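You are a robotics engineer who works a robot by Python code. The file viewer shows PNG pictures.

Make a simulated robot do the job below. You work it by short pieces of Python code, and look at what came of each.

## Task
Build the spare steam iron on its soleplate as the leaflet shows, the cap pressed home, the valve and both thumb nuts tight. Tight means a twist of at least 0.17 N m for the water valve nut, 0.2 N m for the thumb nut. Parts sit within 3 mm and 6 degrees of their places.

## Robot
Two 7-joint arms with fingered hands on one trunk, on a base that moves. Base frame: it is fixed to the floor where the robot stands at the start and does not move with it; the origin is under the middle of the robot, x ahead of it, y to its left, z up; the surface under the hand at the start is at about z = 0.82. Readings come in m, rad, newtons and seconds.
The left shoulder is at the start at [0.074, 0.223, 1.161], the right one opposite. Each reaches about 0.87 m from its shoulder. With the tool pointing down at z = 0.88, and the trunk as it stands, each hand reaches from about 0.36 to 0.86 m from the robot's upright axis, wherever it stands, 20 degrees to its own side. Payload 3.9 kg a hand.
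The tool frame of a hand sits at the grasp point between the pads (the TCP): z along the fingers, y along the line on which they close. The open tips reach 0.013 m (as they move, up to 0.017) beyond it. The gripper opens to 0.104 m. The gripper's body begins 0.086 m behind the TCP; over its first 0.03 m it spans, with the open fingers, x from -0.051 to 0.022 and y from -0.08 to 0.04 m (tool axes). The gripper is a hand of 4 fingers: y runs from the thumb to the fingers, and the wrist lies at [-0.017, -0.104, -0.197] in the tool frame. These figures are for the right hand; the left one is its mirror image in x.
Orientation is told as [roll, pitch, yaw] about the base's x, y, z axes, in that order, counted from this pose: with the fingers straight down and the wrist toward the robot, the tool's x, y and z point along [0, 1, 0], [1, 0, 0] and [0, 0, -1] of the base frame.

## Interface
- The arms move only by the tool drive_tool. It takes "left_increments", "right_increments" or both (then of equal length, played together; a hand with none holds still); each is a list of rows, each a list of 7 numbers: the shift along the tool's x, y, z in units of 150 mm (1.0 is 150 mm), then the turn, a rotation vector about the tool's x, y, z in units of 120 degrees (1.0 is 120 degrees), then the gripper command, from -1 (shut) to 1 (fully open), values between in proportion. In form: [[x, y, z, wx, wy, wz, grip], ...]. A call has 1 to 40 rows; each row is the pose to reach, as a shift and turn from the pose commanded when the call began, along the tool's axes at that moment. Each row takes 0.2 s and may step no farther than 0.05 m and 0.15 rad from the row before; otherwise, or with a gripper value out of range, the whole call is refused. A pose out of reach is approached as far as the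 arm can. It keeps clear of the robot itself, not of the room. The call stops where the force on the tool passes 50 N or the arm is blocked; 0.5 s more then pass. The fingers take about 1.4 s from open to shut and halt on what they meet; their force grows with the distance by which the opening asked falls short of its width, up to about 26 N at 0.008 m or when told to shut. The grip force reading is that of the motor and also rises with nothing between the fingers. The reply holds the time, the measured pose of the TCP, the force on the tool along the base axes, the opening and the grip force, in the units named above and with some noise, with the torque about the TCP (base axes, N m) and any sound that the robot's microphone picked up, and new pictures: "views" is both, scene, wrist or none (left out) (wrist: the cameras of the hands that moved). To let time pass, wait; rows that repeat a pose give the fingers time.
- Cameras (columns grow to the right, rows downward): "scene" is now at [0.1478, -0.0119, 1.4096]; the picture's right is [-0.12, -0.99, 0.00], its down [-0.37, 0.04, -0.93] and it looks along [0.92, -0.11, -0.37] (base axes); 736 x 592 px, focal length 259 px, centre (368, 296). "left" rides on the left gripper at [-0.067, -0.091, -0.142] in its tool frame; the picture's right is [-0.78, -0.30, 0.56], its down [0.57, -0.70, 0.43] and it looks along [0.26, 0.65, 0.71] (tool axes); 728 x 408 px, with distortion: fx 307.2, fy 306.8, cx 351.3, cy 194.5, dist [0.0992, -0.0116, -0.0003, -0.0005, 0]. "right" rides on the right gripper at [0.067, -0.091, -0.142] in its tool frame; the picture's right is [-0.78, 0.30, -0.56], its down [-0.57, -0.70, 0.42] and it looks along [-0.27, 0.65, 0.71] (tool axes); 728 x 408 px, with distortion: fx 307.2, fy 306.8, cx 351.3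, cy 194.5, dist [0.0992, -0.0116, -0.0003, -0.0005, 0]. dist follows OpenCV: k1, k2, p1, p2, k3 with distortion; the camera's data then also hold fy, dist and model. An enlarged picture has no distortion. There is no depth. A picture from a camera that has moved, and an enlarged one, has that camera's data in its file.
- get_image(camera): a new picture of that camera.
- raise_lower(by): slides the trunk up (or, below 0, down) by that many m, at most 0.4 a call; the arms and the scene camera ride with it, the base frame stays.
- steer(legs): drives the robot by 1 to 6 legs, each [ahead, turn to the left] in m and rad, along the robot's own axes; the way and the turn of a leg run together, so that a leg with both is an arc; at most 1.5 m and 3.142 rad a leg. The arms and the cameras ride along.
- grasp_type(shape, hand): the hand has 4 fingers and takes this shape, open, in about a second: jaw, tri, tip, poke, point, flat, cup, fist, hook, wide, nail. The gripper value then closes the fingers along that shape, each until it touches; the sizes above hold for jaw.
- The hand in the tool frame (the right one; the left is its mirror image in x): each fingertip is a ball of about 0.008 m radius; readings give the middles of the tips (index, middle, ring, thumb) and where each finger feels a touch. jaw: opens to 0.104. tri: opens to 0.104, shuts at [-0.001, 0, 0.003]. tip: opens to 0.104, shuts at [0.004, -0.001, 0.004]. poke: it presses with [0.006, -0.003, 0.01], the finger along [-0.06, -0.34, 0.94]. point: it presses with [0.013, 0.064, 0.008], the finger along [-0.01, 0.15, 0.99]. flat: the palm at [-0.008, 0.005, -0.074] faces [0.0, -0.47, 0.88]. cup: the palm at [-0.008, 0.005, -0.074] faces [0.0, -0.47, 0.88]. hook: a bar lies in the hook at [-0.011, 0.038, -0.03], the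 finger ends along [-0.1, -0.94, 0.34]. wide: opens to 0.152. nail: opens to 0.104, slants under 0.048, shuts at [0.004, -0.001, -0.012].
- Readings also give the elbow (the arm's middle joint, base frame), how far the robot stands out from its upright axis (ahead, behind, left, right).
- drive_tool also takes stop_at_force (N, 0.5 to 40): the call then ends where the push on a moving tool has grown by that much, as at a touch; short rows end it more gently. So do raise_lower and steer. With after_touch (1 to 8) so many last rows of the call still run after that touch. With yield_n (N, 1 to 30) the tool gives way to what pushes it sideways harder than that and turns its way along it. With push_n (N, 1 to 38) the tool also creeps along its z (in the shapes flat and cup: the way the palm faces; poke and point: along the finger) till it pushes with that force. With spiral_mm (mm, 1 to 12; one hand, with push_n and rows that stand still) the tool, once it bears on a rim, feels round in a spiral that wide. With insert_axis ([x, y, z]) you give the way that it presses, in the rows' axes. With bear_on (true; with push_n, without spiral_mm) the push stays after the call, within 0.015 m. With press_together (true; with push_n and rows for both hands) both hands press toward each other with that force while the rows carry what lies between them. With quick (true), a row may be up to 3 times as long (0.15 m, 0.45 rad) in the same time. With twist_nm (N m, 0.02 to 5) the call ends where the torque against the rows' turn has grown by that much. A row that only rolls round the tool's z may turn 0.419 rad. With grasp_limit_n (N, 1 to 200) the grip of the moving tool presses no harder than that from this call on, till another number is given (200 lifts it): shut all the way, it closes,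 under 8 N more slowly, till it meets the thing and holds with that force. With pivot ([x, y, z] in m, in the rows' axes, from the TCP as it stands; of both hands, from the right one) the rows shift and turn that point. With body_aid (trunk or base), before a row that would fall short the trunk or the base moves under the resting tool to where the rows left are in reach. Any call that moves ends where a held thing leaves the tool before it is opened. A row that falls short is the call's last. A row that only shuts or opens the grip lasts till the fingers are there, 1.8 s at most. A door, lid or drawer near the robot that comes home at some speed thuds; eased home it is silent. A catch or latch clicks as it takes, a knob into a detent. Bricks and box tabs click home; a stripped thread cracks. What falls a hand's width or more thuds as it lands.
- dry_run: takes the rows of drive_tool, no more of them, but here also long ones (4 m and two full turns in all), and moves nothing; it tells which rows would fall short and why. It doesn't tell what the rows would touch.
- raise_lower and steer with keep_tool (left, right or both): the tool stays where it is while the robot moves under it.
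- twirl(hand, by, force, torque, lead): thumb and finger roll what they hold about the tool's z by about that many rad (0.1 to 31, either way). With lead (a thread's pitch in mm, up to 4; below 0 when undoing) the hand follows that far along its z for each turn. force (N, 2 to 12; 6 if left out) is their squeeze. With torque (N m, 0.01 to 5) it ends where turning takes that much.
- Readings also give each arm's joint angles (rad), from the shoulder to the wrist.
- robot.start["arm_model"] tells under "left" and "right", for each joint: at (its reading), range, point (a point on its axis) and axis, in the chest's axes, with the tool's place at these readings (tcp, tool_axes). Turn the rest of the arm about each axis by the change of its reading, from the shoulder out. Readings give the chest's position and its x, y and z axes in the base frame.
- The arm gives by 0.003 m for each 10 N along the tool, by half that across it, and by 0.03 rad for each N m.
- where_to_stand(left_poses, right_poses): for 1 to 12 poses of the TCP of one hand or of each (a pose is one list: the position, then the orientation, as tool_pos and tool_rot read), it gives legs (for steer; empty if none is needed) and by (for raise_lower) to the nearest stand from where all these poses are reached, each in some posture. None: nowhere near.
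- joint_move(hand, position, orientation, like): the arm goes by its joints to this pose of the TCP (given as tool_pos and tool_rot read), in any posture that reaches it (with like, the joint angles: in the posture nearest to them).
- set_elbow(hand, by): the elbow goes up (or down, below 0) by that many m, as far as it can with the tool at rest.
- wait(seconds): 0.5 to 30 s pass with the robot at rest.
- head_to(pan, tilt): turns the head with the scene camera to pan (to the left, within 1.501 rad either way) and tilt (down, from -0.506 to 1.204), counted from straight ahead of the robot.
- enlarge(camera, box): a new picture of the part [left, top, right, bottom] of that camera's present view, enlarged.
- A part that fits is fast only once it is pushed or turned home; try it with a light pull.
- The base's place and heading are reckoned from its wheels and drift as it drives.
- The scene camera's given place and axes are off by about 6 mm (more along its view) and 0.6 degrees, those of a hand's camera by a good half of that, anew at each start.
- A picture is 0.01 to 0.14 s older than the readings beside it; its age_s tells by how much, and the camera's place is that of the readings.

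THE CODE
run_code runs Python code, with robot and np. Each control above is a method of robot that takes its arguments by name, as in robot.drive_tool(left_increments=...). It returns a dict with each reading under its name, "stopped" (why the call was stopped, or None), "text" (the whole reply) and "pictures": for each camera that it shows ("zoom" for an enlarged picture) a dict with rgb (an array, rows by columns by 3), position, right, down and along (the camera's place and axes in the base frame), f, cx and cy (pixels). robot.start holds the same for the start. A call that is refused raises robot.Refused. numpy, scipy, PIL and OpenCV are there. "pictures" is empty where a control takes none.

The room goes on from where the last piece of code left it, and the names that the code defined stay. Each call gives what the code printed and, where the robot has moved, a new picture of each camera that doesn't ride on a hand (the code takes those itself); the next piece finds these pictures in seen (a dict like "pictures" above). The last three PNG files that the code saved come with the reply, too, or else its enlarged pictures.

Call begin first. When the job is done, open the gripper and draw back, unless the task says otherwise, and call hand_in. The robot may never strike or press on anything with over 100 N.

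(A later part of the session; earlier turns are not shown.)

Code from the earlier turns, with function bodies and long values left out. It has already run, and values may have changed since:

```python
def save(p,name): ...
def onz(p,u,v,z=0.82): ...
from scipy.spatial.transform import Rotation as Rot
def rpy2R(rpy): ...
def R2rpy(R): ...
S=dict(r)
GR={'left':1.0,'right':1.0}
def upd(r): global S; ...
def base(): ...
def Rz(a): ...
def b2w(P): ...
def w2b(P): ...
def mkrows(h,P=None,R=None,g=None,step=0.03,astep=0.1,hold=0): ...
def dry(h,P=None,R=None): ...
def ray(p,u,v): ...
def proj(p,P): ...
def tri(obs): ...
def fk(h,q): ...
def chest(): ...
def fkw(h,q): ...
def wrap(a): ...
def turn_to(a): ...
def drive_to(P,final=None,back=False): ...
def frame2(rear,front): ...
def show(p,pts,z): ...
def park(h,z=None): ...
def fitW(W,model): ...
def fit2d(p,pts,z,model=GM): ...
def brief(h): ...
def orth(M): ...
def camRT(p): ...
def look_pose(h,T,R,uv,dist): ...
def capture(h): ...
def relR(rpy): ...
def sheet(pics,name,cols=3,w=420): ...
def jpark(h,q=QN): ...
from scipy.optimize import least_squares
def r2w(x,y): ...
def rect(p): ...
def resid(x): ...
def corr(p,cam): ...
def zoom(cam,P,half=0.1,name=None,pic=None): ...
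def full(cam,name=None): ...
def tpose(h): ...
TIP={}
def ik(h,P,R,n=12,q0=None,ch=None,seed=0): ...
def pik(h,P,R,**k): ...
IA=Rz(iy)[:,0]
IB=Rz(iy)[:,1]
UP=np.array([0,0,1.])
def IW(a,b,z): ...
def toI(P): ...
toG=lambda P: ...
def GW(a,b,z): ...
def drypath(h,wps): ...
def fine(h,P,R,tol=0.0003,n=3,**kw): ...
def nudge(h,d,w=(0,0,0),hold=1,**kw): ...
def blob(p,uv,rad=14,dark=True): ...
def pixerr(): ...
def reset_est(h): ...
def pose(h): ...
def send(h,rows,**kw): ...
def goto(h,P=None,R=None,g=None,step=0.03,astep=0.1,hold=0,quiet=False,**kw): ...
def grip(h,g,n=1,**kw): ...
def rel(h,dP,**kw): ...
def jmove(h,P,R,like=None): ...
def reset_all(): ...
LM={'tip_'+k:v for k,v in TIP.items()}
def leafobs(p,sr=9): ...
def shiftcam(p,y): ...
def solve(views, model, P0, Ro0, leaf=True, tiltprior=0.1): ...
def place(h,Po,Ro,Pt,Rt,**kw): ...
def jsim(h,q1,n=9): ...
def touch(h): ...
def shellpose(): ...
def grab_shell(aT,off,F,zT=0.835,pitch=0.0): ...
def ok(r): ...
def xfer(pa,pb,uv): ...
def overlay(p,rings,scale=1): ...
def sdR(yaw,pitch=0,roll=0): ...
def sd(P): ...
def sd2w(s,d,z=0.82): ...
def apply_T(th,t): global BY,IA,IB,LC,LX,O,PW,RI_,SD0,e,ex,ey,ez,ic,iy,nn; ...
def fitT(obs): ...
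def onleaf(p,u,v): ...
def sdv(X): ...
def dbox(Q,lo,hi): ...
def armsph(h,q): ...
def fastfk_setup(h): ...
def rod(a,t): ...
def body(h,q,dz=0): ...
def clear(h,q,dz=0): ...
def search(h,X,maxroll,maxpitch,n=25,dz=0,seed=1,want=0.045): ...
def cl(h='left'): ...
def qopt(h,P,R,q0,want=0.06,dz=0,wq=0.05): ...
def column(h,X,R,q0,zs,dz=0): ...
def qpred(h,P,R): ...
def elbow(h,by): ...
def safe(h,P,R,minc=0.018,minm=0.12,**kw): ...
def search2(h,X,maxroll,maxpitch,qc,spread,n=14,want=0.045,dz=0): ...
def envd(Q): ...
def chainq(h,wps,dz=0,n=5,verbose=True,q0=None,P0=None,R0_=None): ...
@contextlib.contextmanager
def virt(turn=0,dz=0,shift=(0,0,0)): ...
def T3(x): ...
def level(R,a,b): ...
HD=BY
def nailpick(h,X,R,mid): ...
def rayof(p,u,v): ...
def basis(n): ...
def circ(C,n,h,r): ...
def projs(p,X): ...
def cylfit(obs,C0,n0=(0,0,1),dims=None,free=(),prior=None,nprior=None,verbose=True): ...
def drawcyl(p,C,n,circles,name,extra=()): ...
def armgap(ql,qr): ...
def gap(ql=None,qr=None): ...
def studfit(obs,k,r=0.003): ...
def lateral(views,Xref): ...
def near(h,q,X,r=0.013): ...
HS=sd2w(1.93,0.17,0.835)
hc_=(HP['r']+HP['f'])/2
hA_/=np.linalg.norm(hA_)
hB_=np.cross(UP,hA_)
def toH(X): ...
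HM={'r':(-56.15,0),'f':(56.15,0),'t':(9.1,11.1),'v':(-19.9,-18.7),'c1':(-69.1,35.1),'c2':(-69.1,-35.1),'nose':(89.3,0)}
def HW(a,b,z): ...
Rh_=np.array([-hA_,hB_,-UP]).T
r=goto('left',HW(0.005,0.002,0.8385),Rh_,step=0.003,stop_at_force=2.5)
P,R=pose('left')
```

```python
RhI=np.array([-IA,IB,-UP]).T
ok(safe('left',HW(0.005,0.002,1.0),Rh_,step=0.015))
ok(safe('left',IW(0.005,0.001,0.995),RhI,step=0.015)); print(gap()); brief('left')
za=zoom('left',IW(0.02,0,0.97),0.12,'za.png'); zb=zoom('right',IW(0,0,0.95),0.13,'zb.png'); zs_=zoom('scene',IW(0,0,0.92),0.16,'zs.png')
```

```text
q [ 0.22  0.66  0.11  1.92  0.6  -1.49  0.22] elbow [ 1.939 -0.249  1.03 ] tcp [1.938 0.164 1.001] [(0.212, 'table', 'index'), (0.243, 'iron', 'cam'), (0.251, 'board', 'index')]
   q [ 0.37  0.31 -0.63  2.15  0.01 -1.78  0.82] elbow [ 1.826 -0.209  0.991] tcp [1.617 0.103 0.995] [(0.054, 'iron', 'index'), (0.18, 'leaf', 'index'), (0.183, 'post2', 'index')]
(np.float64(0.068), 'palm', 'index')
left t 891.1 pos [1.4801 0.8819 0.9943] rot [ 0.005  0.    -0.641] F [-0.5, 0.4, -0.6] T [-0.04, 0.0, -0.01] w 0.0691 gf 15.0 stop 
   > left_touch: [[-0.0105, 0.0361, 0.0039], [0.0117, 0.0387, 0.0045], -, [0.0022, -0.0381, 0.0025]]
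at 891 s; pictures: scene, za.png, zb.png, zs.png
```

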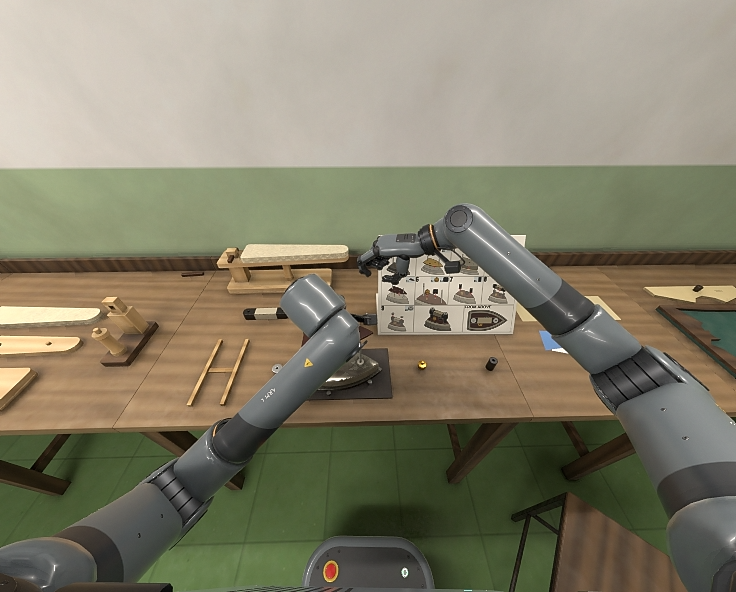

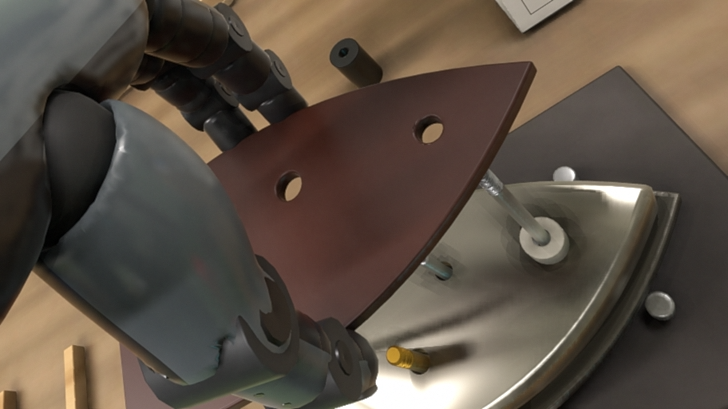

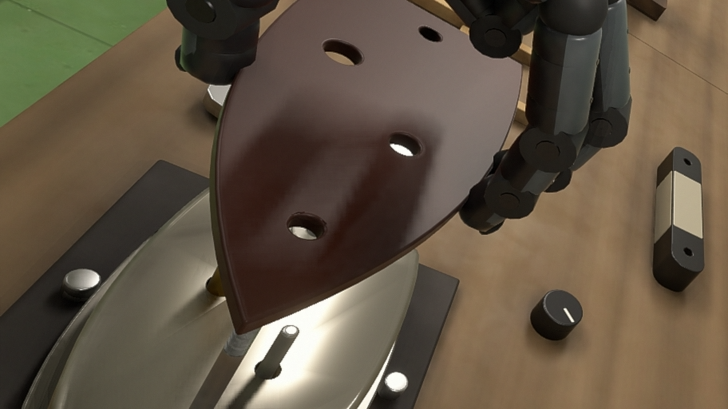

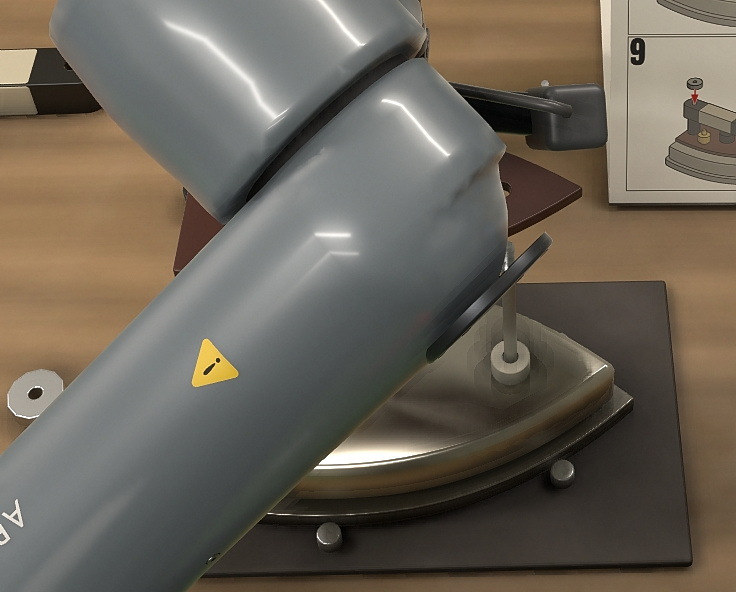

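```python
for nm_,pp_ in (('za',za),('zb',zb),('zs',zs_)):
    print(nm_,{k:tuple(proj(pp_,X).round(0).astype(int).tolist()) for k,X in LM.items() if 0<proj(pp_,X)[0]<736 and 0<proj(pp_,X)[1]<pp_['rgb'].shape[0]})
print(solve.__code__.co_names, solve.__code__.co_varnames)
```

```text
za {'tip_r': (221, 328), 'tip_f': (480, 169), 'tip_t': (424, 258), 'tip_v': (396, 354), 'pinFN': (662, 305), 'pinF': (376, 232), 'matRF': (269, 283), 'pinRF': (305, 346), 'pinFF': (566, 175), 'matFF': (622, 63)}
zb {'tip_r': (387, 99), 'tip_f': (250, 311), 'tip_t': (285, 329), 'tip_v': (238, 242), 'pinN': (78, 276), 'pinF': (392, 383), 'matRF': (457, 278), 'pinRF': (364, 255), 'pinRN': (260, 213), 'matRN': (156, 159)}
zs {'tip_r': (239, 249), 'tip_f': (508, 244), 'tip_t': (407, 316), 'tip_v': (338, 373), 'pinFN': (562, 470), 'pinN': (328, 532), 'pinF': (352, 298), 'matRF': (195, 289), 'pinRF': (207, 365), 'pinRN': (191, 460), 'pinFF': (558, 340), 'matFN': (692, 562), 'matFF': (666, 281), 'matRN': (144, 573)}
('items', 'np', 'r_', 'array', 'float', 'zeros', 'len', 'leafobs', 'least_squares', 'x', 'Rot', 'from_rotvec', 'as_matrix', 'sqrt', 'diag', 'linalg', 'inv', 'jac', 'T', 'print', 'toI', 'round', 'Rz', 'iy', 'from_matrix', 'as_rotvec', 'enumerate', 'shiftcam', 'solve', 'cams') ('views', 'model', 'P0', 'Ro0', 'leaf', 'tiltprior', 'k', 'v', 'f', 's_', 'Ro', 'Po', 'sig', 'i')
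at 891 s; pictures: none, as the robot has not moved
```

```python
def solve2(views,model,P0,Ro0,shs=0.002,tiltprior=0.1,verbose=True):
    """views: (pic,{landmark or ('ax',k):uv},{modelpt:uv}); model in mm (a,b[,z])"""
    M={k:np.r_[np.array(v,float),0][:3]*1e-3 for k,v in model.items()}
    def f(x):
        Po=P0+x[:3]*1e-3; Ro=Rot.from_rotvec(x[3:6]*1e-2).as_matrix()@Ro0; out=[]
        for i,(p,lm_,mp) in enumerate(views):
            sh=x[6+6*i:9+6*i]*1e-3; Rr=Rot.from_rotvec(x[9+6*i:12+6*i]*1e-3).as_matrix()
            def rr(uv):
                o,d=rayof(p,*uv); return o+sh,Rr@d
            for k,uv in lm_.items():
                o,d=rr(uv)
                if isinstance(k,tuple):
                    m=np.cross(d,UP); m/=np.linalg.norm(m); out.append((TIP[k[1]]-o)@m/0.0002)
                else:
                    a,b=basis(rayof(p,*uv)[1]); E=(LM[k]-o); E=E-d*(E@d); s=0.0003 if k.startswith('tip') else 0.0007; out+=[E@a/s,E@b/s]
            for k,uv in mp.items():
                o,d=rr(uv); a,b=basis(rayof(p,*uv)[1]); E=Po+Ro@M[k]-o; E=E-d*(E@d); s=0.0002 if len(k)==1 else 0.0006; out+=[E@a/s,E@b/s]
            out+=list(sh/shs)+list(x[9+6*i:12+6*i]/3)
        out+=list(x[3:5]*1e-2/tiltprior)+list(x[:3]/30)
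        return np.array(out)
    s=least_squares(f,np.zeros(6+6*len(views)),loss='soft_l1',f_scale=2); x=s.x
    Po=P0+x[:3]*1e-3; Ro=Rot.from_rotvec(x[3:6]*1e-2).as_matrix()@Ro0
    sig=np.sqrt(np.diag(np.linalg.inv(s.jac.T@s.jac)))
    if verbose:
        print('origin in iron',toI(Po),'rot deg (a,b,z)',np.degrees(Rot.from_matrix(RI0().T@Ro).as_rotvec()).round(2),'rms',np.sqrt(np.mean(s.fun**2)).round(2))
        print(' sigma mm',sig[:3].round(2),'deg',np.degrees(sig[3:6]*1e-2).round(2),'cam shifts',[x[6+6*i:9+6*i].round(1) for i in range(len(views))])
        for k in 'rf':
            if k in M: E=Po+Ro@M[k]-TIP[k]; print('  hole',k,'- tip (a,b,z) mm',np.array([E@IA,E@IB,E[2]]).__mul__(1e3).round(2))
    return Po,Ro
def RI0(): return np.array([IA,IB,UP]).T
P,R=pose('left')
views=[(za,{'tip_v':(393,354),('ax','f'):(515,209),'pinFF':(564,173),'pinFN':(659,304),'matFF':(619,66)},{'f':(429,130),'t':(289,186),'nose':(531,62)}),
       (zb,{'tip_t':(290,330),('ax','f'):(224,372),'pinN':(82,279),'pinF':(397,381),'matRN':(160,159),'matRF':(459,279)},{'f':(306,226),'t':(406,145),'v':(342,52),'r':(430,33),'nose':(239,333)}),
       (zs_,{'pinFN':(562,471),'pinN':(329,534),'matFF':(666,281),'matFN':(692,562),('ax','f'):(510,320)},{'nose':(583,189)})]
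Po,Ro=solve2(views,HM,IW(0,0,0.994),RI0())
```

```text
origin in iron [-0.00197293 -0.00046254  0.9939577 ] rot deg (a,b,z) [-0.15 -0.12 -0.03] rms 0.76
 sigma mm [0.32 0.26 0.54] deg [0.55 0.66 0.18] cam shifts [array([-1.1, -0.3,  0.2]), array([-1.3,  1.8, -0.9]), array([ 0. , -0.1,  0.3])]
  hole r - tip (a,b,z) mm [-1.86 -0.23 35.46]
  hole f - tip (a,b,z) mm [-1.88 -0.37 36.25]
at 891 s; pictures: none, as the robot has not moved
```

```python
place('left',Po,Ro,IW(0,0,0.970),RI0(),step=0.005,stop_at_force=3)
za=zoom('left',IW(0.03,0,0.95),0.12,'za.png'); zb=zoom('right',IW(0,0,0.94),0.13,'zb.png')
```

```text
left t 892.6 pos [1.4781 0.879  0.9711] rot [ 0.004  0.    -0.64 ] F [-0.3, -0.3, -0.8] T [-0.01, -0.02, 0.01] w 0.0695 gf 15.1 stop 
   > left_touch: [[-0.0103, 0.0357, 0.0047], [0.0118, 0.0386, 0.0041], -, [0.0006, -0.038, 0.0028]]
at 893 s; pictures: scene, za.png, zb.png
```

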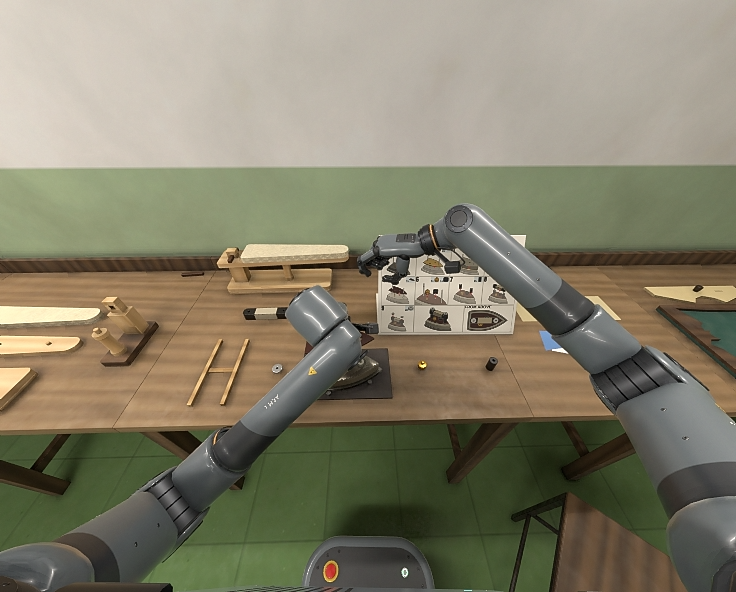

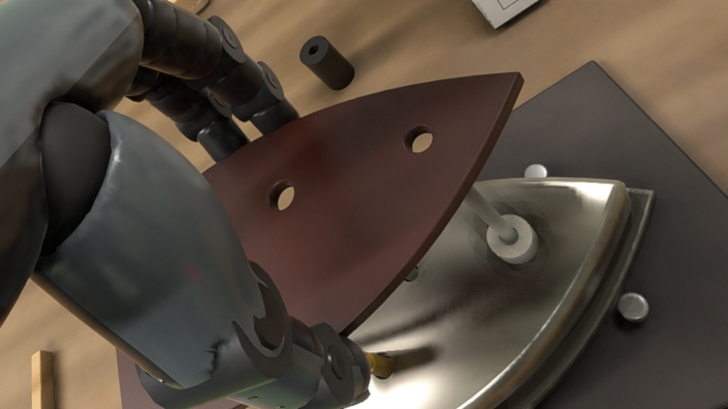

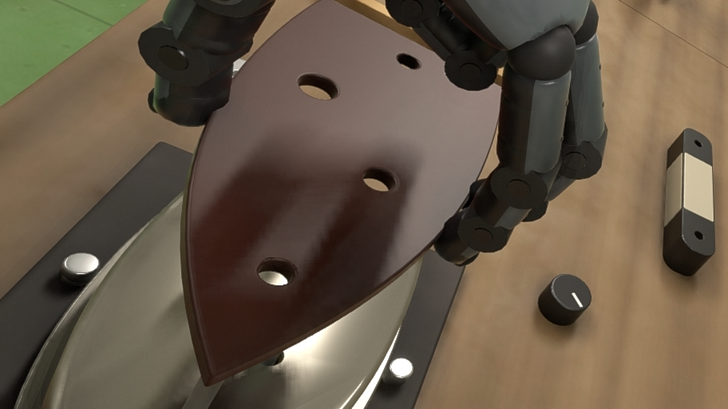

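```python
views=[(za,{('ax','f'):(491,217),'pinFF':(536,172),'pinFN':(633,306),'matFF':(593,60)},{'f':(418,139),'t':(283,196),'nose':(519,72)}),
       (zb,{('ax','f'):(199,399),'pinN':(80,263),'pinF':(401,367),'matRN':(161,141)},{'f':(278,271),'t':(380,180),'v':(318,87),'r':(409,61),'nose':(206,385)})]
Po,Ro=solve2(views,HM,IW(0,0,0.970),RI0())
```

```text
origin in iron [0.00087344 0.00062757 0.97046399] rot deg (a,b,z) [-0.4  -0.69  0.32] rms 0.82
 sigma mm [0.34 0.3  0.76] deg [0.58 0.67 0.19] cam shifts [array([-0.4,  0.7,  1. ]), array([-0.2,  1.4, -1.3])]
  hole r - tip (a,b,z) mm [ 0.99  0.52 11.42]
  hole f - tip (a,b,z) mm [ 0.96  1.07 13.3 ]
at 893 s; pictures: none, as the robot has not moved
```

```python
rel('left',-0.0009*IA-0.0007*IB+np.array([0,0,-0.004]),quiet=True)
r=rel('left',[0,0,-0.011],step=0.0015,stop_at_force=2.2)
za=zoom('left',IW(0.03,0,0.95),0.12,'za.png'); zb=zoom('right',IW(0,0,0.94),0.13,'zb.png')
```

```text
left t 895.1 pos [1.4803 0.8815 0.9557] rot [ 0.003  0.001 -0.639] F [0.4, -0.2, -0.1] T [0.01, -0.03, -0.04] w 0.0704 gf 15.5 stop 
   > left_touch: [[-0.0102, 0.0363, 0.0041], [0.0108, 0.039, 0.0042], -, [0.0005, -0.0379, 0.0028]]
at 895 s; pictures: scene, za.png, zb.png
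```

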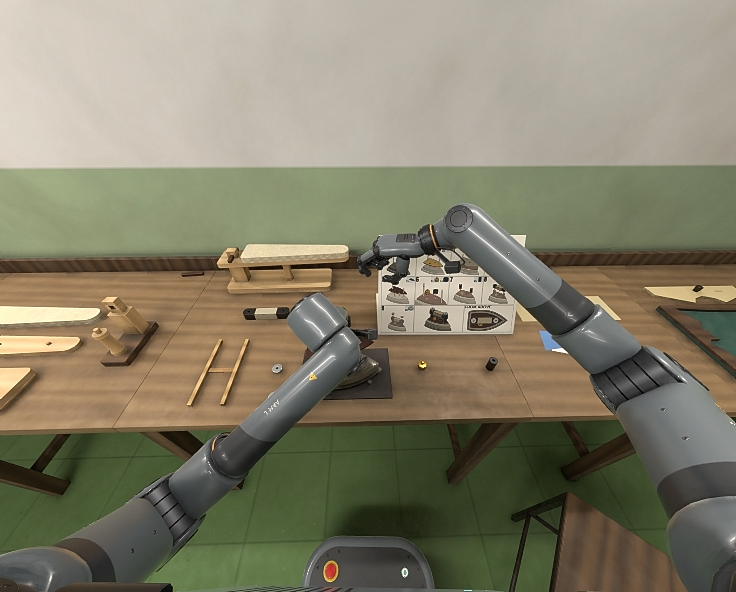

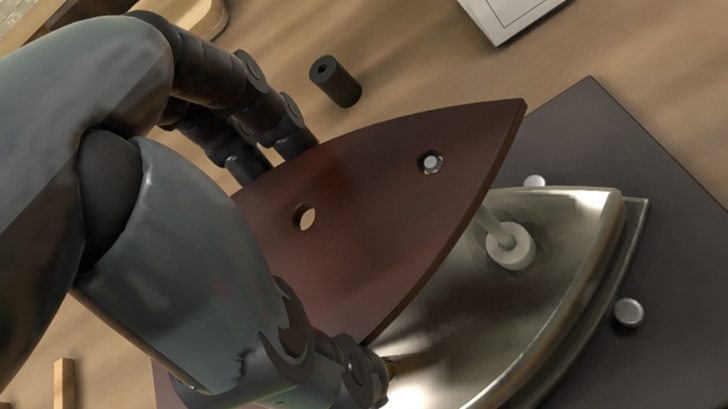

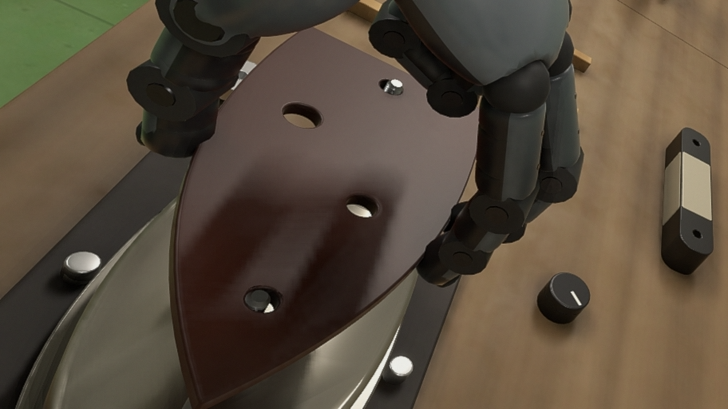

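```python
r=rel('left',[0,0,-0.05],step=0.004,stop_at_force=3)
zb=zoom('right',IW(0,0,0.92),0.13,'zb.png')
```

```text
left t 896.5 pos [1.4782 0.879  0.9457] rot [ 0.003  0.001 -0.639] F [0.3, -0.1, -1.6] T [-0.01, 0.03, 0.0] w 0.0692 gf 14.8 stop stopped in row 5 (left hand): the force on the tool changed by as much as was asked; the c
   > left_touch: [[-0.0107, 0.0352, 0.0044], [0.0117, 0.0386, 0.0034], -, [0.0006, -0.0378, 0.0029]]
at 897 s; pictures: scene, zb.png
```

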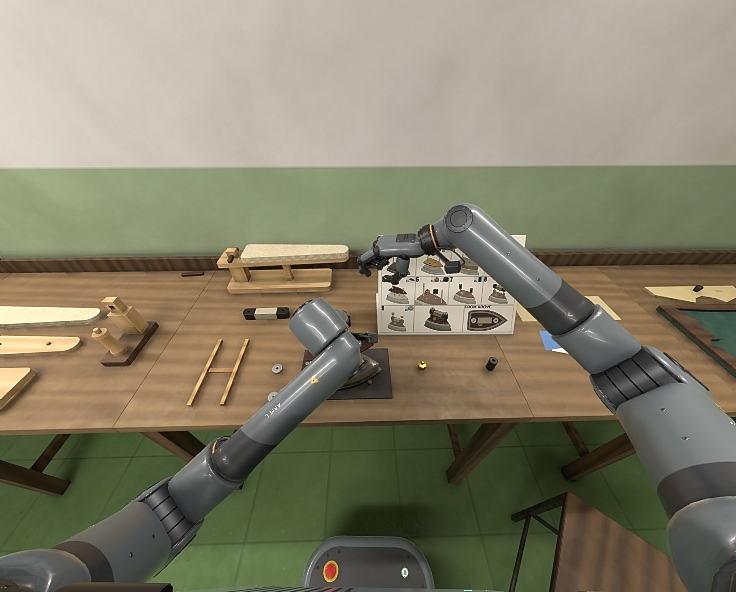

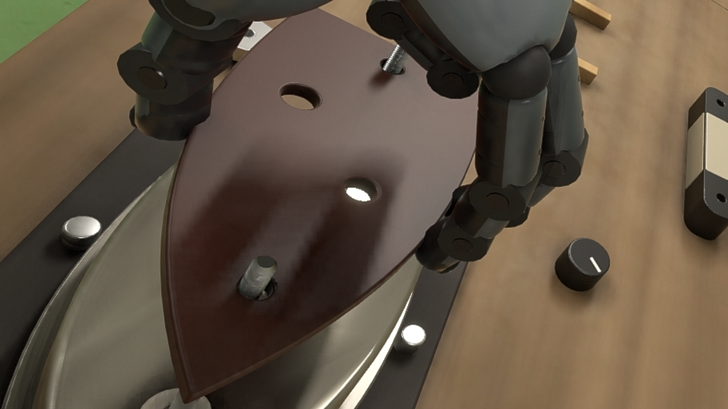

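```python
r=robot.wait(seconds=1); upd(r); brief('left')
za=zoom('left',IW(0.056,0,0.945),0.03,'za.png'); zb=zoom('right',IW(0.056,0,0.945),0.03,'zb.png'); zc=zoom('right',IW(-0.056,0,0.945),0.03,'zc.png')
```

```text
left t 897.5 pos [1.4783 0.8791 0.9456] rot [ 0.003  0.001 -0.639] F [-0.7, -0.4, -0.9] T [-0.01, 0.0, 0.0] w 0.0692 gf 14.9 stop 
   > left_mean force: [-0.04, 0.1, -0.64]
   > left_touch: [[-0.0098, 0.0363, 0.0039], [0.011, 0.039, 0.0044], -, [0.0002, -0.0381, 0.0031]]
at 898 s; pictures: scene, za.png, zb.png, zc.png
```

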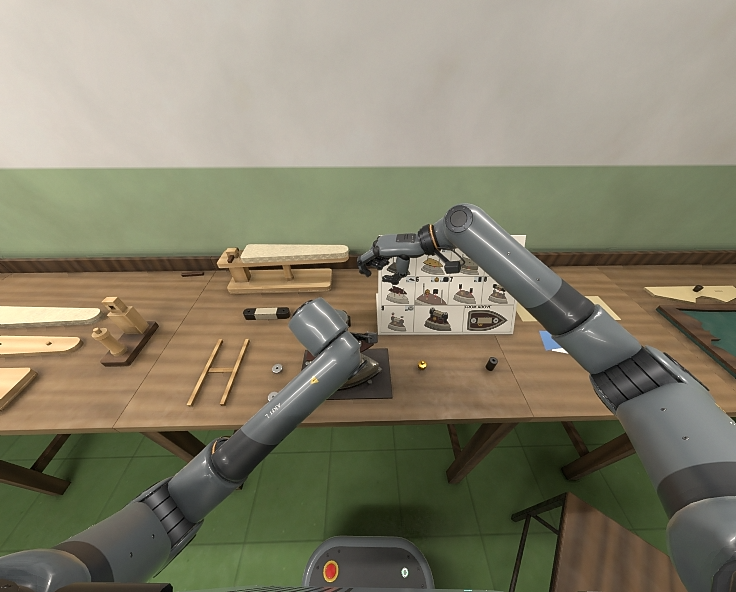

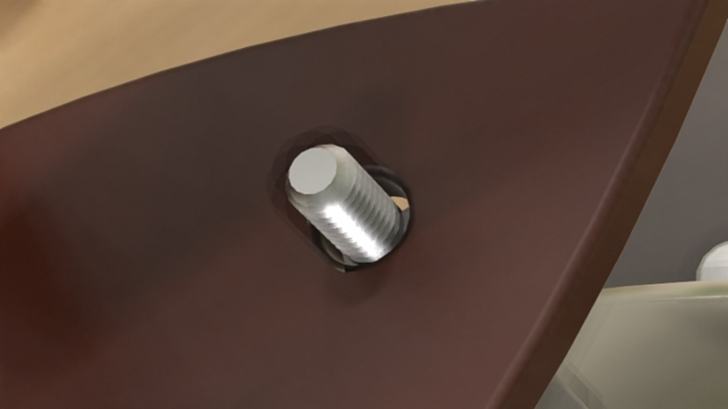

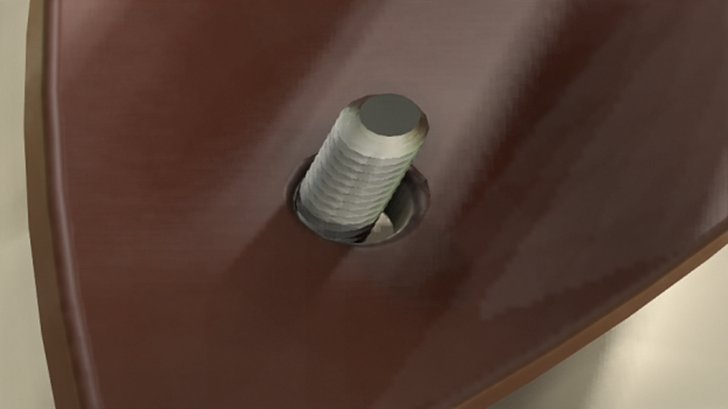

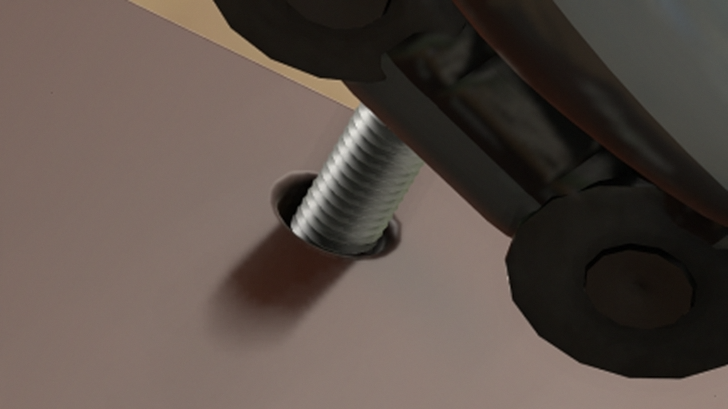

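```python
rel('left',0.0007*IA-0.0003*IB+np.array([0,0,0.002]),quiet=True)
r=rel('left',[0,0,-0.04],step=0.004,stop_at_force=3.5)
zb=zoom('right',IW(0,0,0.92),0.13,'zb.png')
```

```text
left t 900.7 pos [1.4794 0.8792 0.9081] rot [ 0.003  0.001 -0.641] F [0.6, -0.7, -1.0] T [-0.02, -0.01, -0.08] w 0.0703 gf 15.4 stop 
   > left_touch: [[-0.0096, 0.0356, 0.0042], [0.0121, 0.0388, 0.0041], -, [0.0012, -0.0378, 0.0031]]
at 901 s; pictures: scene, zb.png
```

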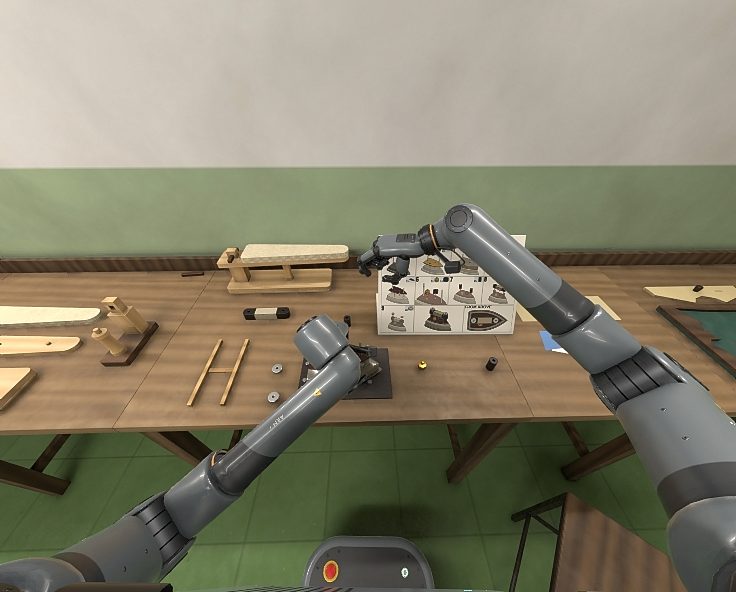

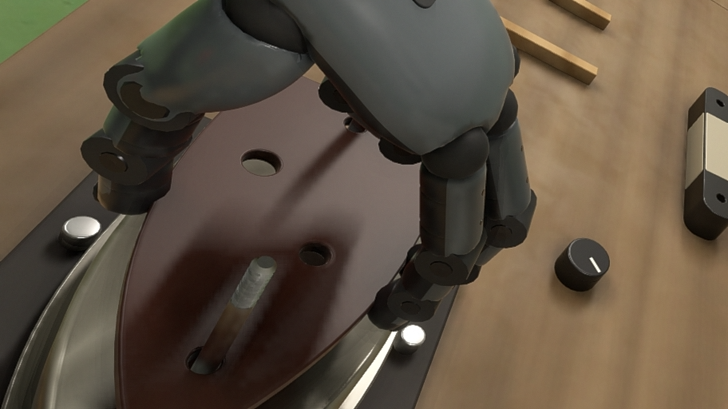

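```python
r=rel('left',[0,0,-0.031],step=0.002,stop_at_force=3.5)
zb=zoom('right',IW(0,0,0.89),0.12,'zb.png'); za=zoom('left',IW(0.03,0,0.88),0.12,'za.png')
```

```text
left t 904.6 pos [1.4786 0.8797 0.8814] rot [ 0.003  0.001 -0.639] F [0.3, 0.0, 1.4] T [0.05, -0.01, -0.03] w 0.0702 gf 14.6 stop stopped in row 16 (left hand): the force on the tool changed by as much as was asked; the 
   > left_touch: [[-0.0096, 0.0364, 0.0037], [0.0118, 0.0397, 0.0041], -, [0.001, -0.0382, 0.0026]]
at 905 s; pictures: scene, zb.png, za.png
```

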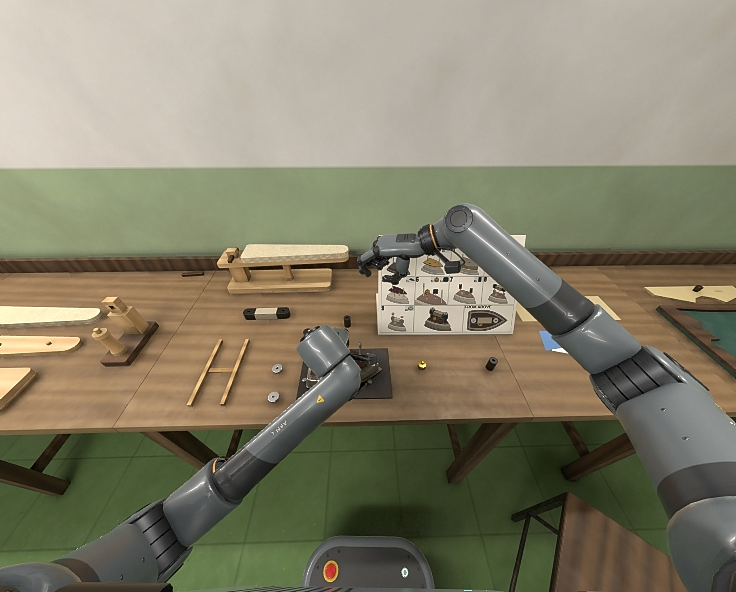

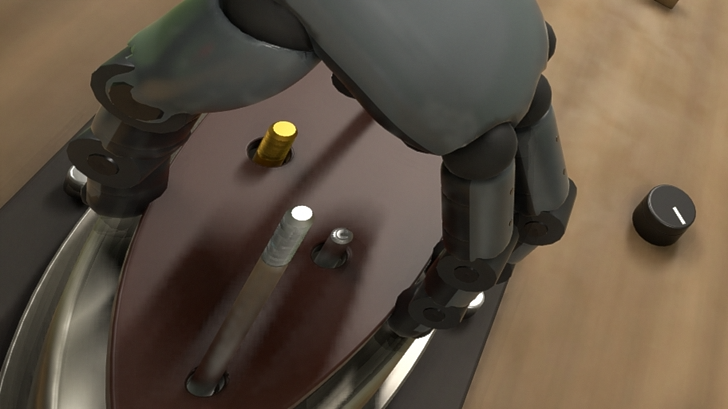

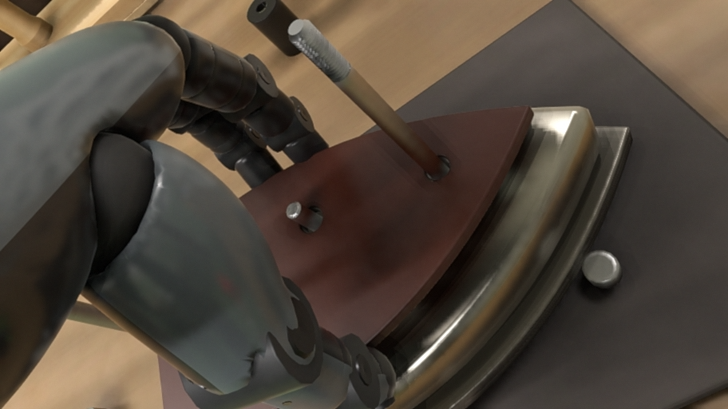

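```python
grip('left',0.6,2,quiet=True); grip('left',0.75,1,quiet=True)
r=rel('left',[0,0,0.125],step=0.012,stop_at_force=4)
ok(safe('left',sd2w(1.82,0.13,1.05),sdR(-0.4),step=0.03))
zb=zoom('right',IW(0,0,0.89),0.12,'zb.png'); zs_=zoom('scene',IW(0,0,0.88),0.13,'zs.png')
```

```text
left t 906.0 pos [1.4787 0.8797 0.881 ] rot [ 0.003  0.001 -0.639] F [-0.2, 0.3, -0.4] T [0.02, 0.01, 0.02] w 0.0828 gf 0.0 stop 
   > left_mean force: [0.11, -0.12, 0.58]
left t 906.6 pos [1.4787 0.8797 0.8811] rot [ 0.003  0.001 -0.639] F [0.4, 0.4, 0.2] T [0.03, 0.0, -0.01] w 0.0904 gf 0.0 stop 
   > left_mean force: [0.0, -0.2, 0.28]
left t 912.0 pos [1.4782 0.88   1.0072] rot [ 0.003  0.001 -0.639] F [0.1, 1.0, 0.1] T [-0.03, 0.02, -0.03] w 0.0904 gf 0.0 stop 
   q [ 0.29  0.56  0.07  2.15  0.76 -1.7   0.03] elbow [ 1.911 -0.229  1.022] tcp [1.821 0.13  1.05 ] [(0.154, 'iron', 'index'), (0.261, 'table', 'index'), (0.274, 'post2', 'index')]
at 914 s; pictures: scene, zb.png, zs.png
```

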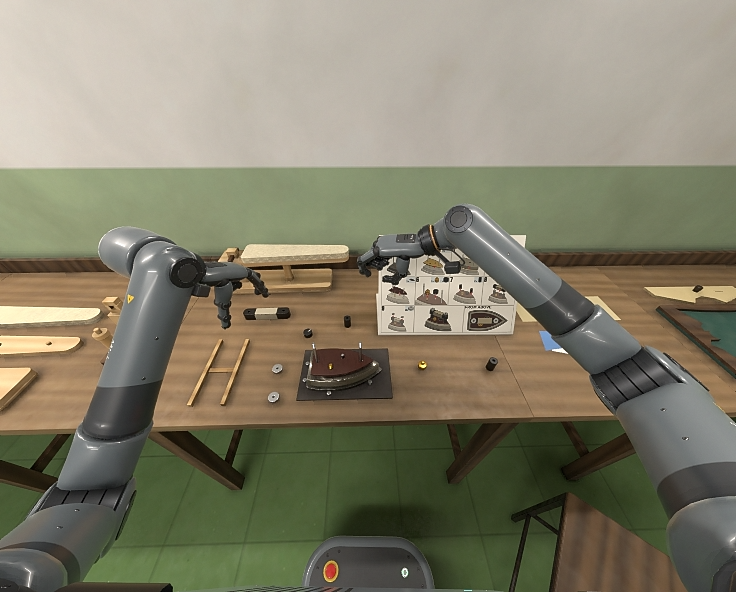

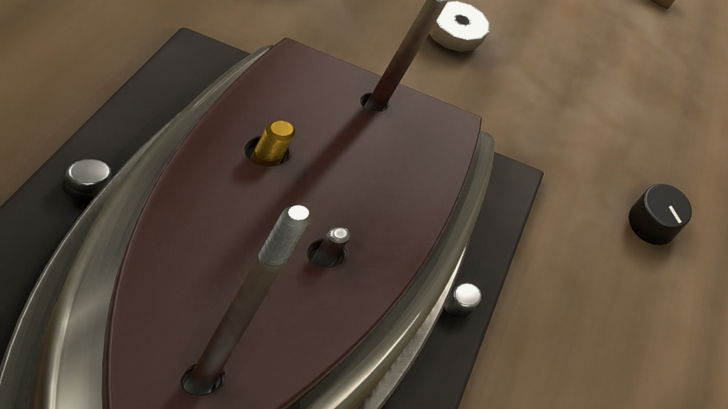

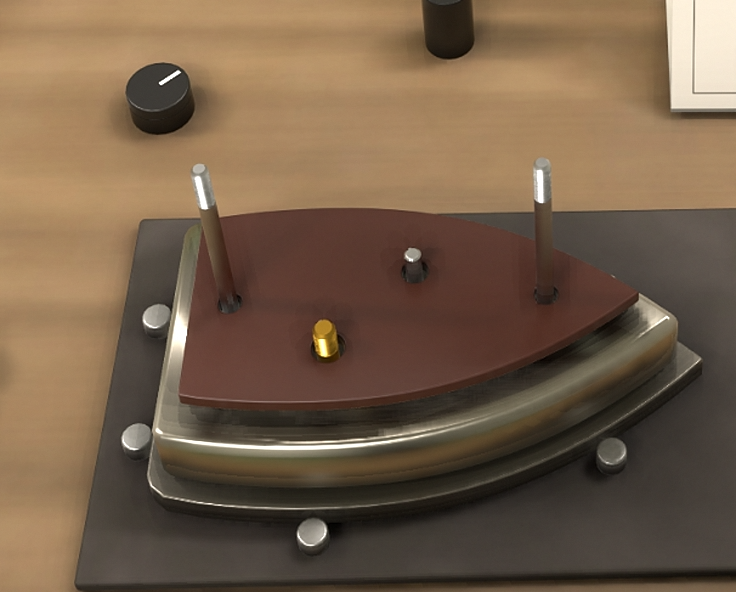

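```python
views=[(zb,{'tip_f':(298,213),'tip_t':(340,233),'tip_v':(282,129)},{'f':(203,379),'t':(327,252),'v':(268,151),'r':(374,102),'c1':(481,118),'c2':(286,38)}),
       (zs_,{'tip_r':(199,170),'tip_f':(543,163),'tip_t':(413,254),'tip_v':(323,326)},{'r':(230,301),'v':(327,346),'t':(414,270),'f':(545,294),'c2':(180,398),'nose':(639,293)})]
Po,Ro=solve2(views,HM,IW(0,0,0.881),RI0())
zv=zoom('right',TIP['v']-[0,0,0.005],0.025,'zv.png'); zt_=zoom('right',TIP['t']-[0,0,0.005],0.025,'zt.png')
```

```text
origin in iron [ 0.00002169 -0.00015667  0.88099925] rot deg (a,b,z) [ 0.8  -0.18  0.17] rms 0.76
 sigma mm [0.24 0.18 0.37] deg [0.43 0.53 0.18] cam shifts [array([-1.1,  1.2, -0.5]), array([0.5, 0.3, 1.7])]
  hole r - tip (a,b,z) mm [  0.14  -0.12 -77.56]
  hole f - tip (a,b,z) mm [  0.12   0.13 -76.65]
at 914 s; pictures: zv.png, zt.png
```

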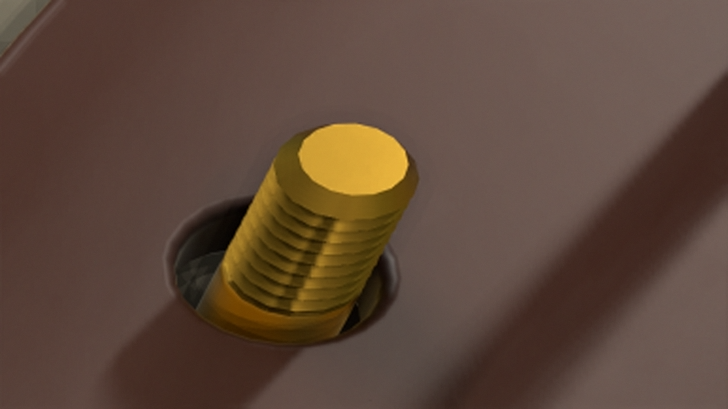

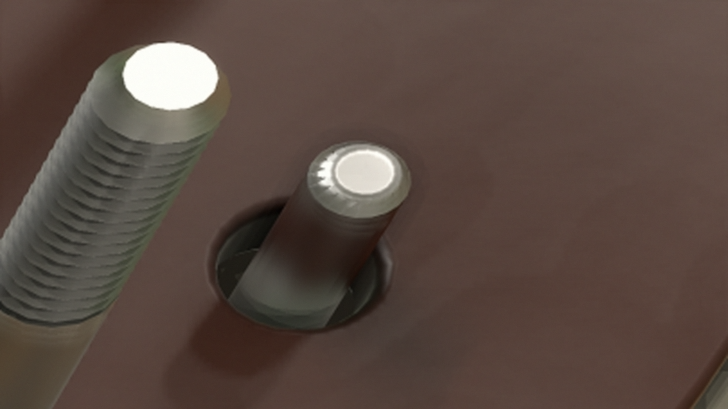

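```python
VN=sd2w(1.395,0.125,0.836); zs_=zoom('scene',VN,0.05,'zs.png')
RI_r=np.array([-IA,IB,-UP]).T
ok(safe('right',sd2w(1.43,0.12,1.04),relR([0,-0.2,0.7]),step=0.03,astep=0.1))
r=robot.grasp_type(shape='tip',hand='right'); upd(r); GR['right']=1.0; reset_all()
grip('right',-0.2,2,grasp_limit_n=10,quiet=True)
Rv=sdR(0.15); midR=np.array([0.0043,-0.001,0.0035])
ok(safe('right',np.r_[VN[:2],0.95]-Rv@midR,Rv,step=0.03,astep=0.1))
ok(safe('right',np.r_[VN[:2],0.872]-Rv@midR,Rv,step=0.02))
za=zoom('right',VN,0.04,'za.png')
Robs=relR([0,-0.5,-1.45]); Pobs=look_pose('left',IW(-0.02,-0.019,0.91),Robs,(530,190),0.30); print(sd(Pobs))
qs=chainq('left',[(Pobs,Robs)])
```

```text
q [ 0.48  1.11 -0.58  2.31  0.9  -0.97  0.44] elbow [ 1.076 -0.215  1.138] tcp [1.43 0.12 1.04] [(0.14, 'iron', 'index'), (0.191, 'leaf', 'index'), (0.222, 'gus1', 'palm')]
right t 918.8 pos [1.3746 0.725  1.0404] rot [ 0.002 -0.201  0.022] F [-0.6, 0.3, -0.1] T [0.03, 0.0, 0.0] w 0.0414 gf 0.1 stop 
   > right_mean force: [0.17, -0.11, -0.01]
   q [ 0.44  0.94 -0.74  2.18  0.48 -1.3   0.94] elbow [ 1.109 -0.208  1.091] tcp [1.392 0.127 0.952] [(0.12, 'leaf', 'index'), (0.129, 'iron', 'index'), (0.163, 'table', 'index')]
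   q [ 0.37  0.88 -0.84  2.05  0.32 -1.14  0.96] elbow [ 1.116 -0.225  1.068] tcp [1.391 0.126 0.876] [(0.085, 'leaf', 'index'), (0.086, 'iron', 'index'), (0.087, 'table', 'index')]
[1.745 0.189 1.004]
[1.745 0.189 1.004] [ 0.56  0.42  0.2   1.43  1.5  -1.74 -1.12] mg 0.27 (0.102, 'iron', 'index') [(0.102, 'iron', 'index'), (0.197, 'table', 'thumb'), (0.207, 'post2', 'index')]
at 922 s; pictures: scene, zs.png, za.png
```

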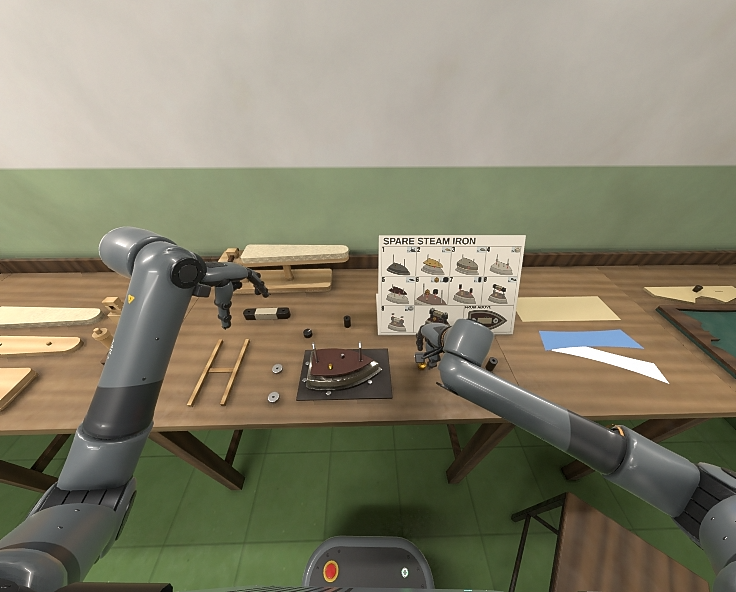

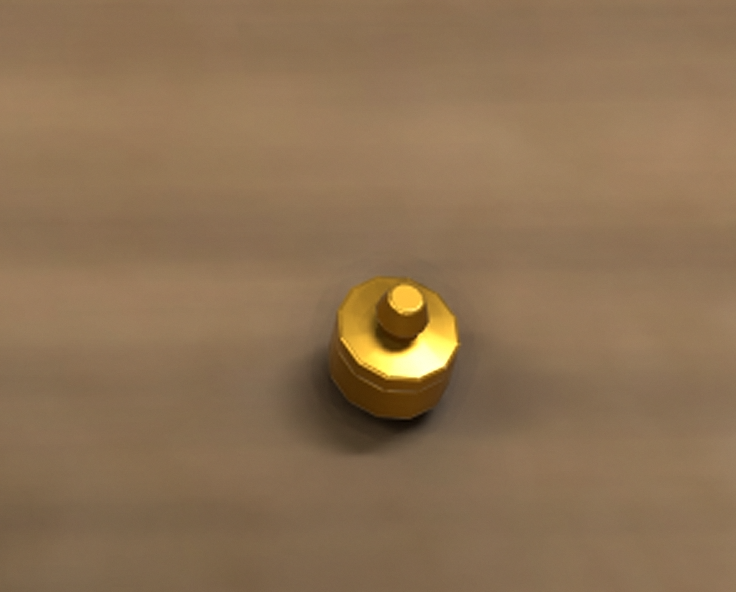

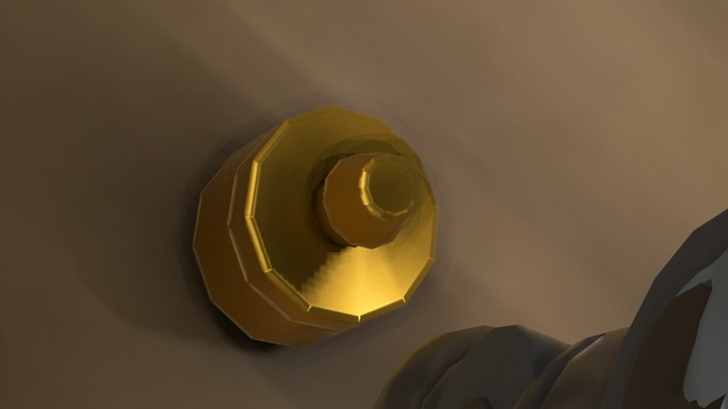

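```python
X1,res=tri([(zs_,404,298),(za,391,186)]); X2,res2=tri([(zs_,398,328),(za,342,213)]); print(X1,res,X2,res2)
V=np.array([onz(za,u,v,X2[2]) for u,v in [(285,121),(334,106),(381,121),(419,156),(437,204),(434,261),(406,304),(359,321),(309,308),(268,272),(247,217),(254,161)]])
c=V.mean(0); print(c,np.linalg.norm(V-c,axis=1).mean()); Vt=(V-c)@Rv; ang=np.degrees(np.arctan2(Vt[:,0],Vt[:,1])); print(((ang+15)%30).round(1))
fa=np.median((ang+15)%30)  # face normal angle from tool y toward tool x
dl=((fa-12+15)%30)-15; print(fa,dl)
Rv=Rv@Rot.from_rotvec([0,0,-np.radians(dl)]).as_matrix()
Vt=(V-c)@Rv; print(((np.degrees(np.arctan2(Vt[:,0],Vt[:,1]))+15)%30).round(1))
Pg=np.r_[c[:2],0.8318]-Rv@np.array([0.0040,-0.002,0.0035])
ok(goto('right',Pg+[0,0,0.02],Rv,step=0.01,quiet=True))
r=goto('right',Pg,Rv,step=0.003,stop_at_force=3)
grip('right',-1,4,grasp_limit_n=10); print(S['right_fingertips'])
rel('right',[0,0,0.025],step=0.006)
P,R=pose('right'); za=zoom('right',P+R@np.array([0.004,-0.002,0]),0.04,'za.png')
```

```text
[1.35613596 0.6987236  0.84988458] [0.0001, 0.0001] [1.35571293 0.69911447 0.84063972] [0.0002, 0.0002]
[1.35592973 0.69883517 0.84063972] 0.01106633005907219
[19.4 17.7 17.9 18.3 20.  18.2 18.3 18.2 18.3 19.  18.8 18.8]
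18.282314081922642 6.282314081922642
[13.1 11.4 11.6 12.  13.7 11.9 12.  11.9 12.  12.7 12.5 12.5]
right t 924.6 pos [1.3569 0.6931 0.8343] rot [-0.004 -0.004 -0.417] F [0.2, 0.4, 0.2] T [-0.03, -0.01, -0.01] w 0.0416 gf 0.1 stop 
right t 926.9 pos [1.3568 0.693  0.8342] rot [-0.004 -0.004 -0.417] F [0.4, -0.9, 0.4] T [0.0, 0.01, 0.03] w 0.0202 gf 5.0 stop 
   > right_mean force: [0.05, 0.23, -0.07]
   > right_touch: [[0.0057, 0.0101, 0.0028], -, -, [-0.0003, -0.0118, 0.0018]]
[[0.0081, 0.0152, 0.003], [-0.0106, -0.0032, -0.0545], [-0.0303, -0.0063, -0.062], [0.0003, -0.018, 0.0021]]
right t 928.3 pos [1.3561 0.6933 0.8594] rot [-0.004 -0.004 -0.417] F [0.0, 0.2, -1.3] T [-0.01, 0.04, 0.01] w 0.0201 gf 4.9 stop 
   > right_touch: [[0.0055, 0.0101, 0.0022], -, -, [-0.0011, -0.0126, 0.0021]]
at 928 s; pictures: scene, za.png
```

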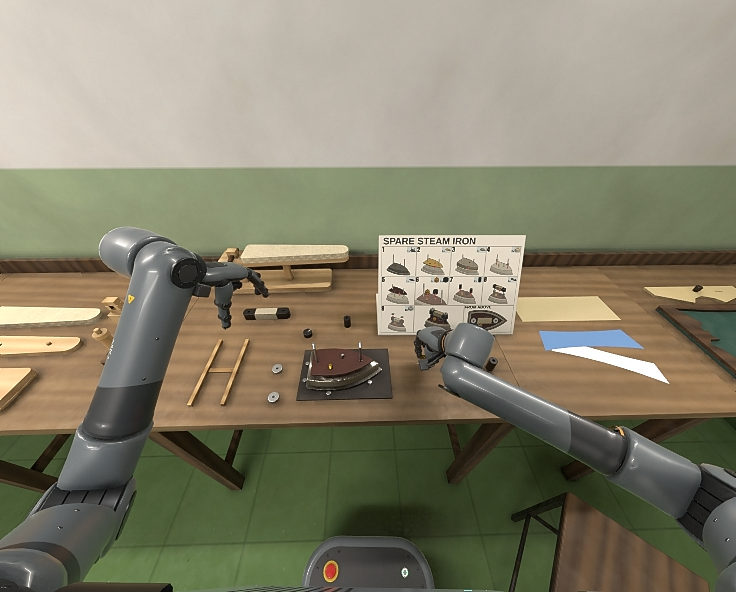

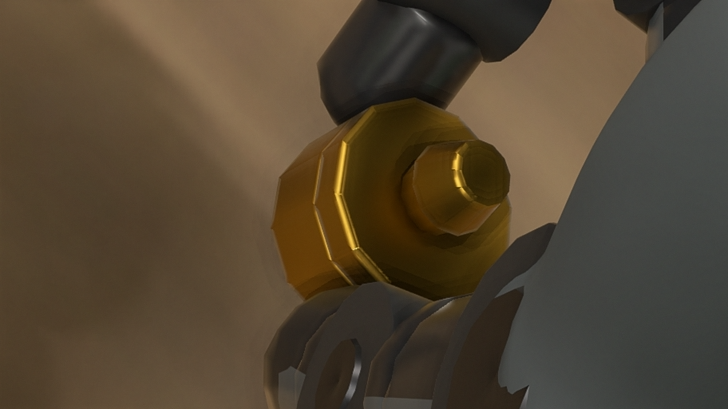

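```python
grip('left',-0.5,2,quiet=True)
ok(safe('left',Pobs,Robs,step=0.03,astep=0.1))
offV=np.array([0.0035,-0.0013,0.002])  # pinch centre in tool
RV=RI_r.copy()
Pt=TIP['v']+np.array([0,0,0.0115+0.010])-RV@offV; print(sd(Pt))
qs2=chainq('right',[(np.r_[P[:2],1.0],Rv),(np.r_[Pt[:2],1.0],RV),(Pt,RV),(Pt-[0,0,0.022],RV)])
print([gap(None,q) for q in qs2])
```

```text
left t 930.2 pos [1.6291 1.0226 1.0491] rot [-0.001  0.002 -1.081] F [0.5, -0.4, 0.9] T [0.03, 0.0, 0.03] w 0.0244 gf 0.0 stop 
   > left_mean force: [-0.04, 0.06, -0.1]
   q [ 0.55  0.46  0.16  1.44  1.54 -1.7  -1.11] elbow [ 1.879 -0.156  1.044] tcp [1.745 0.189 1.004] [(0.1, 'iron', 'index'), (0.197, 'table', 'thumb'), (0.206, 'post2', 'index')]
[1.637 0.085 0.916]
[1.394 0.125 1.   ] [ 0.52  1.01 -0.68  2.24  0.66 -1.32  0.84] mg 0.27 (0.083, 'iron', 'index') [(0.148, 'leaf', 'index'), (0.153, 'iron', 'index'), (0.211, 'table', 'index')]
[1.637 0.085 1.   ] [ 0.9   0.3  -1.1   1.92  0.33 -1.77  1.37] mg 0.24 (0.053, 'iron', 'index') [(0.053, 'iron', 'index'), (0.201, 'post2', 'index'), (0.211, 'table', 'index')]
[1.637 0.085 0.916] [ 0.81  0.31 -1.23  1.81  0.22 -1.59  1.43] mg 0.42 (-0.007, 'iron', 'index') [(-0.007, 'iron', 'index'), (0.127, 'table', 'index'), (0.145, 'post2', 'index')]
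[1.637 0.085 0.894] [ 0.79  0.31 -1.26  1.77  0.2  -1.54  1.44] mg 0.46 (-0.02, 'iron', 'palm') [(-0.02, 'iron', 'palm'), (0.105, 'table', 'index'), (0.135, 'post2', 'index')]
[(np.float64(0.275), 'index', 'index'), (np.float64(0.061), 'index', 'index'), (np.float64(0.084), 'index', 'palm'), (np.float64(0.096), 'index', 'palm')]
at 933 s; pictures: scene
```

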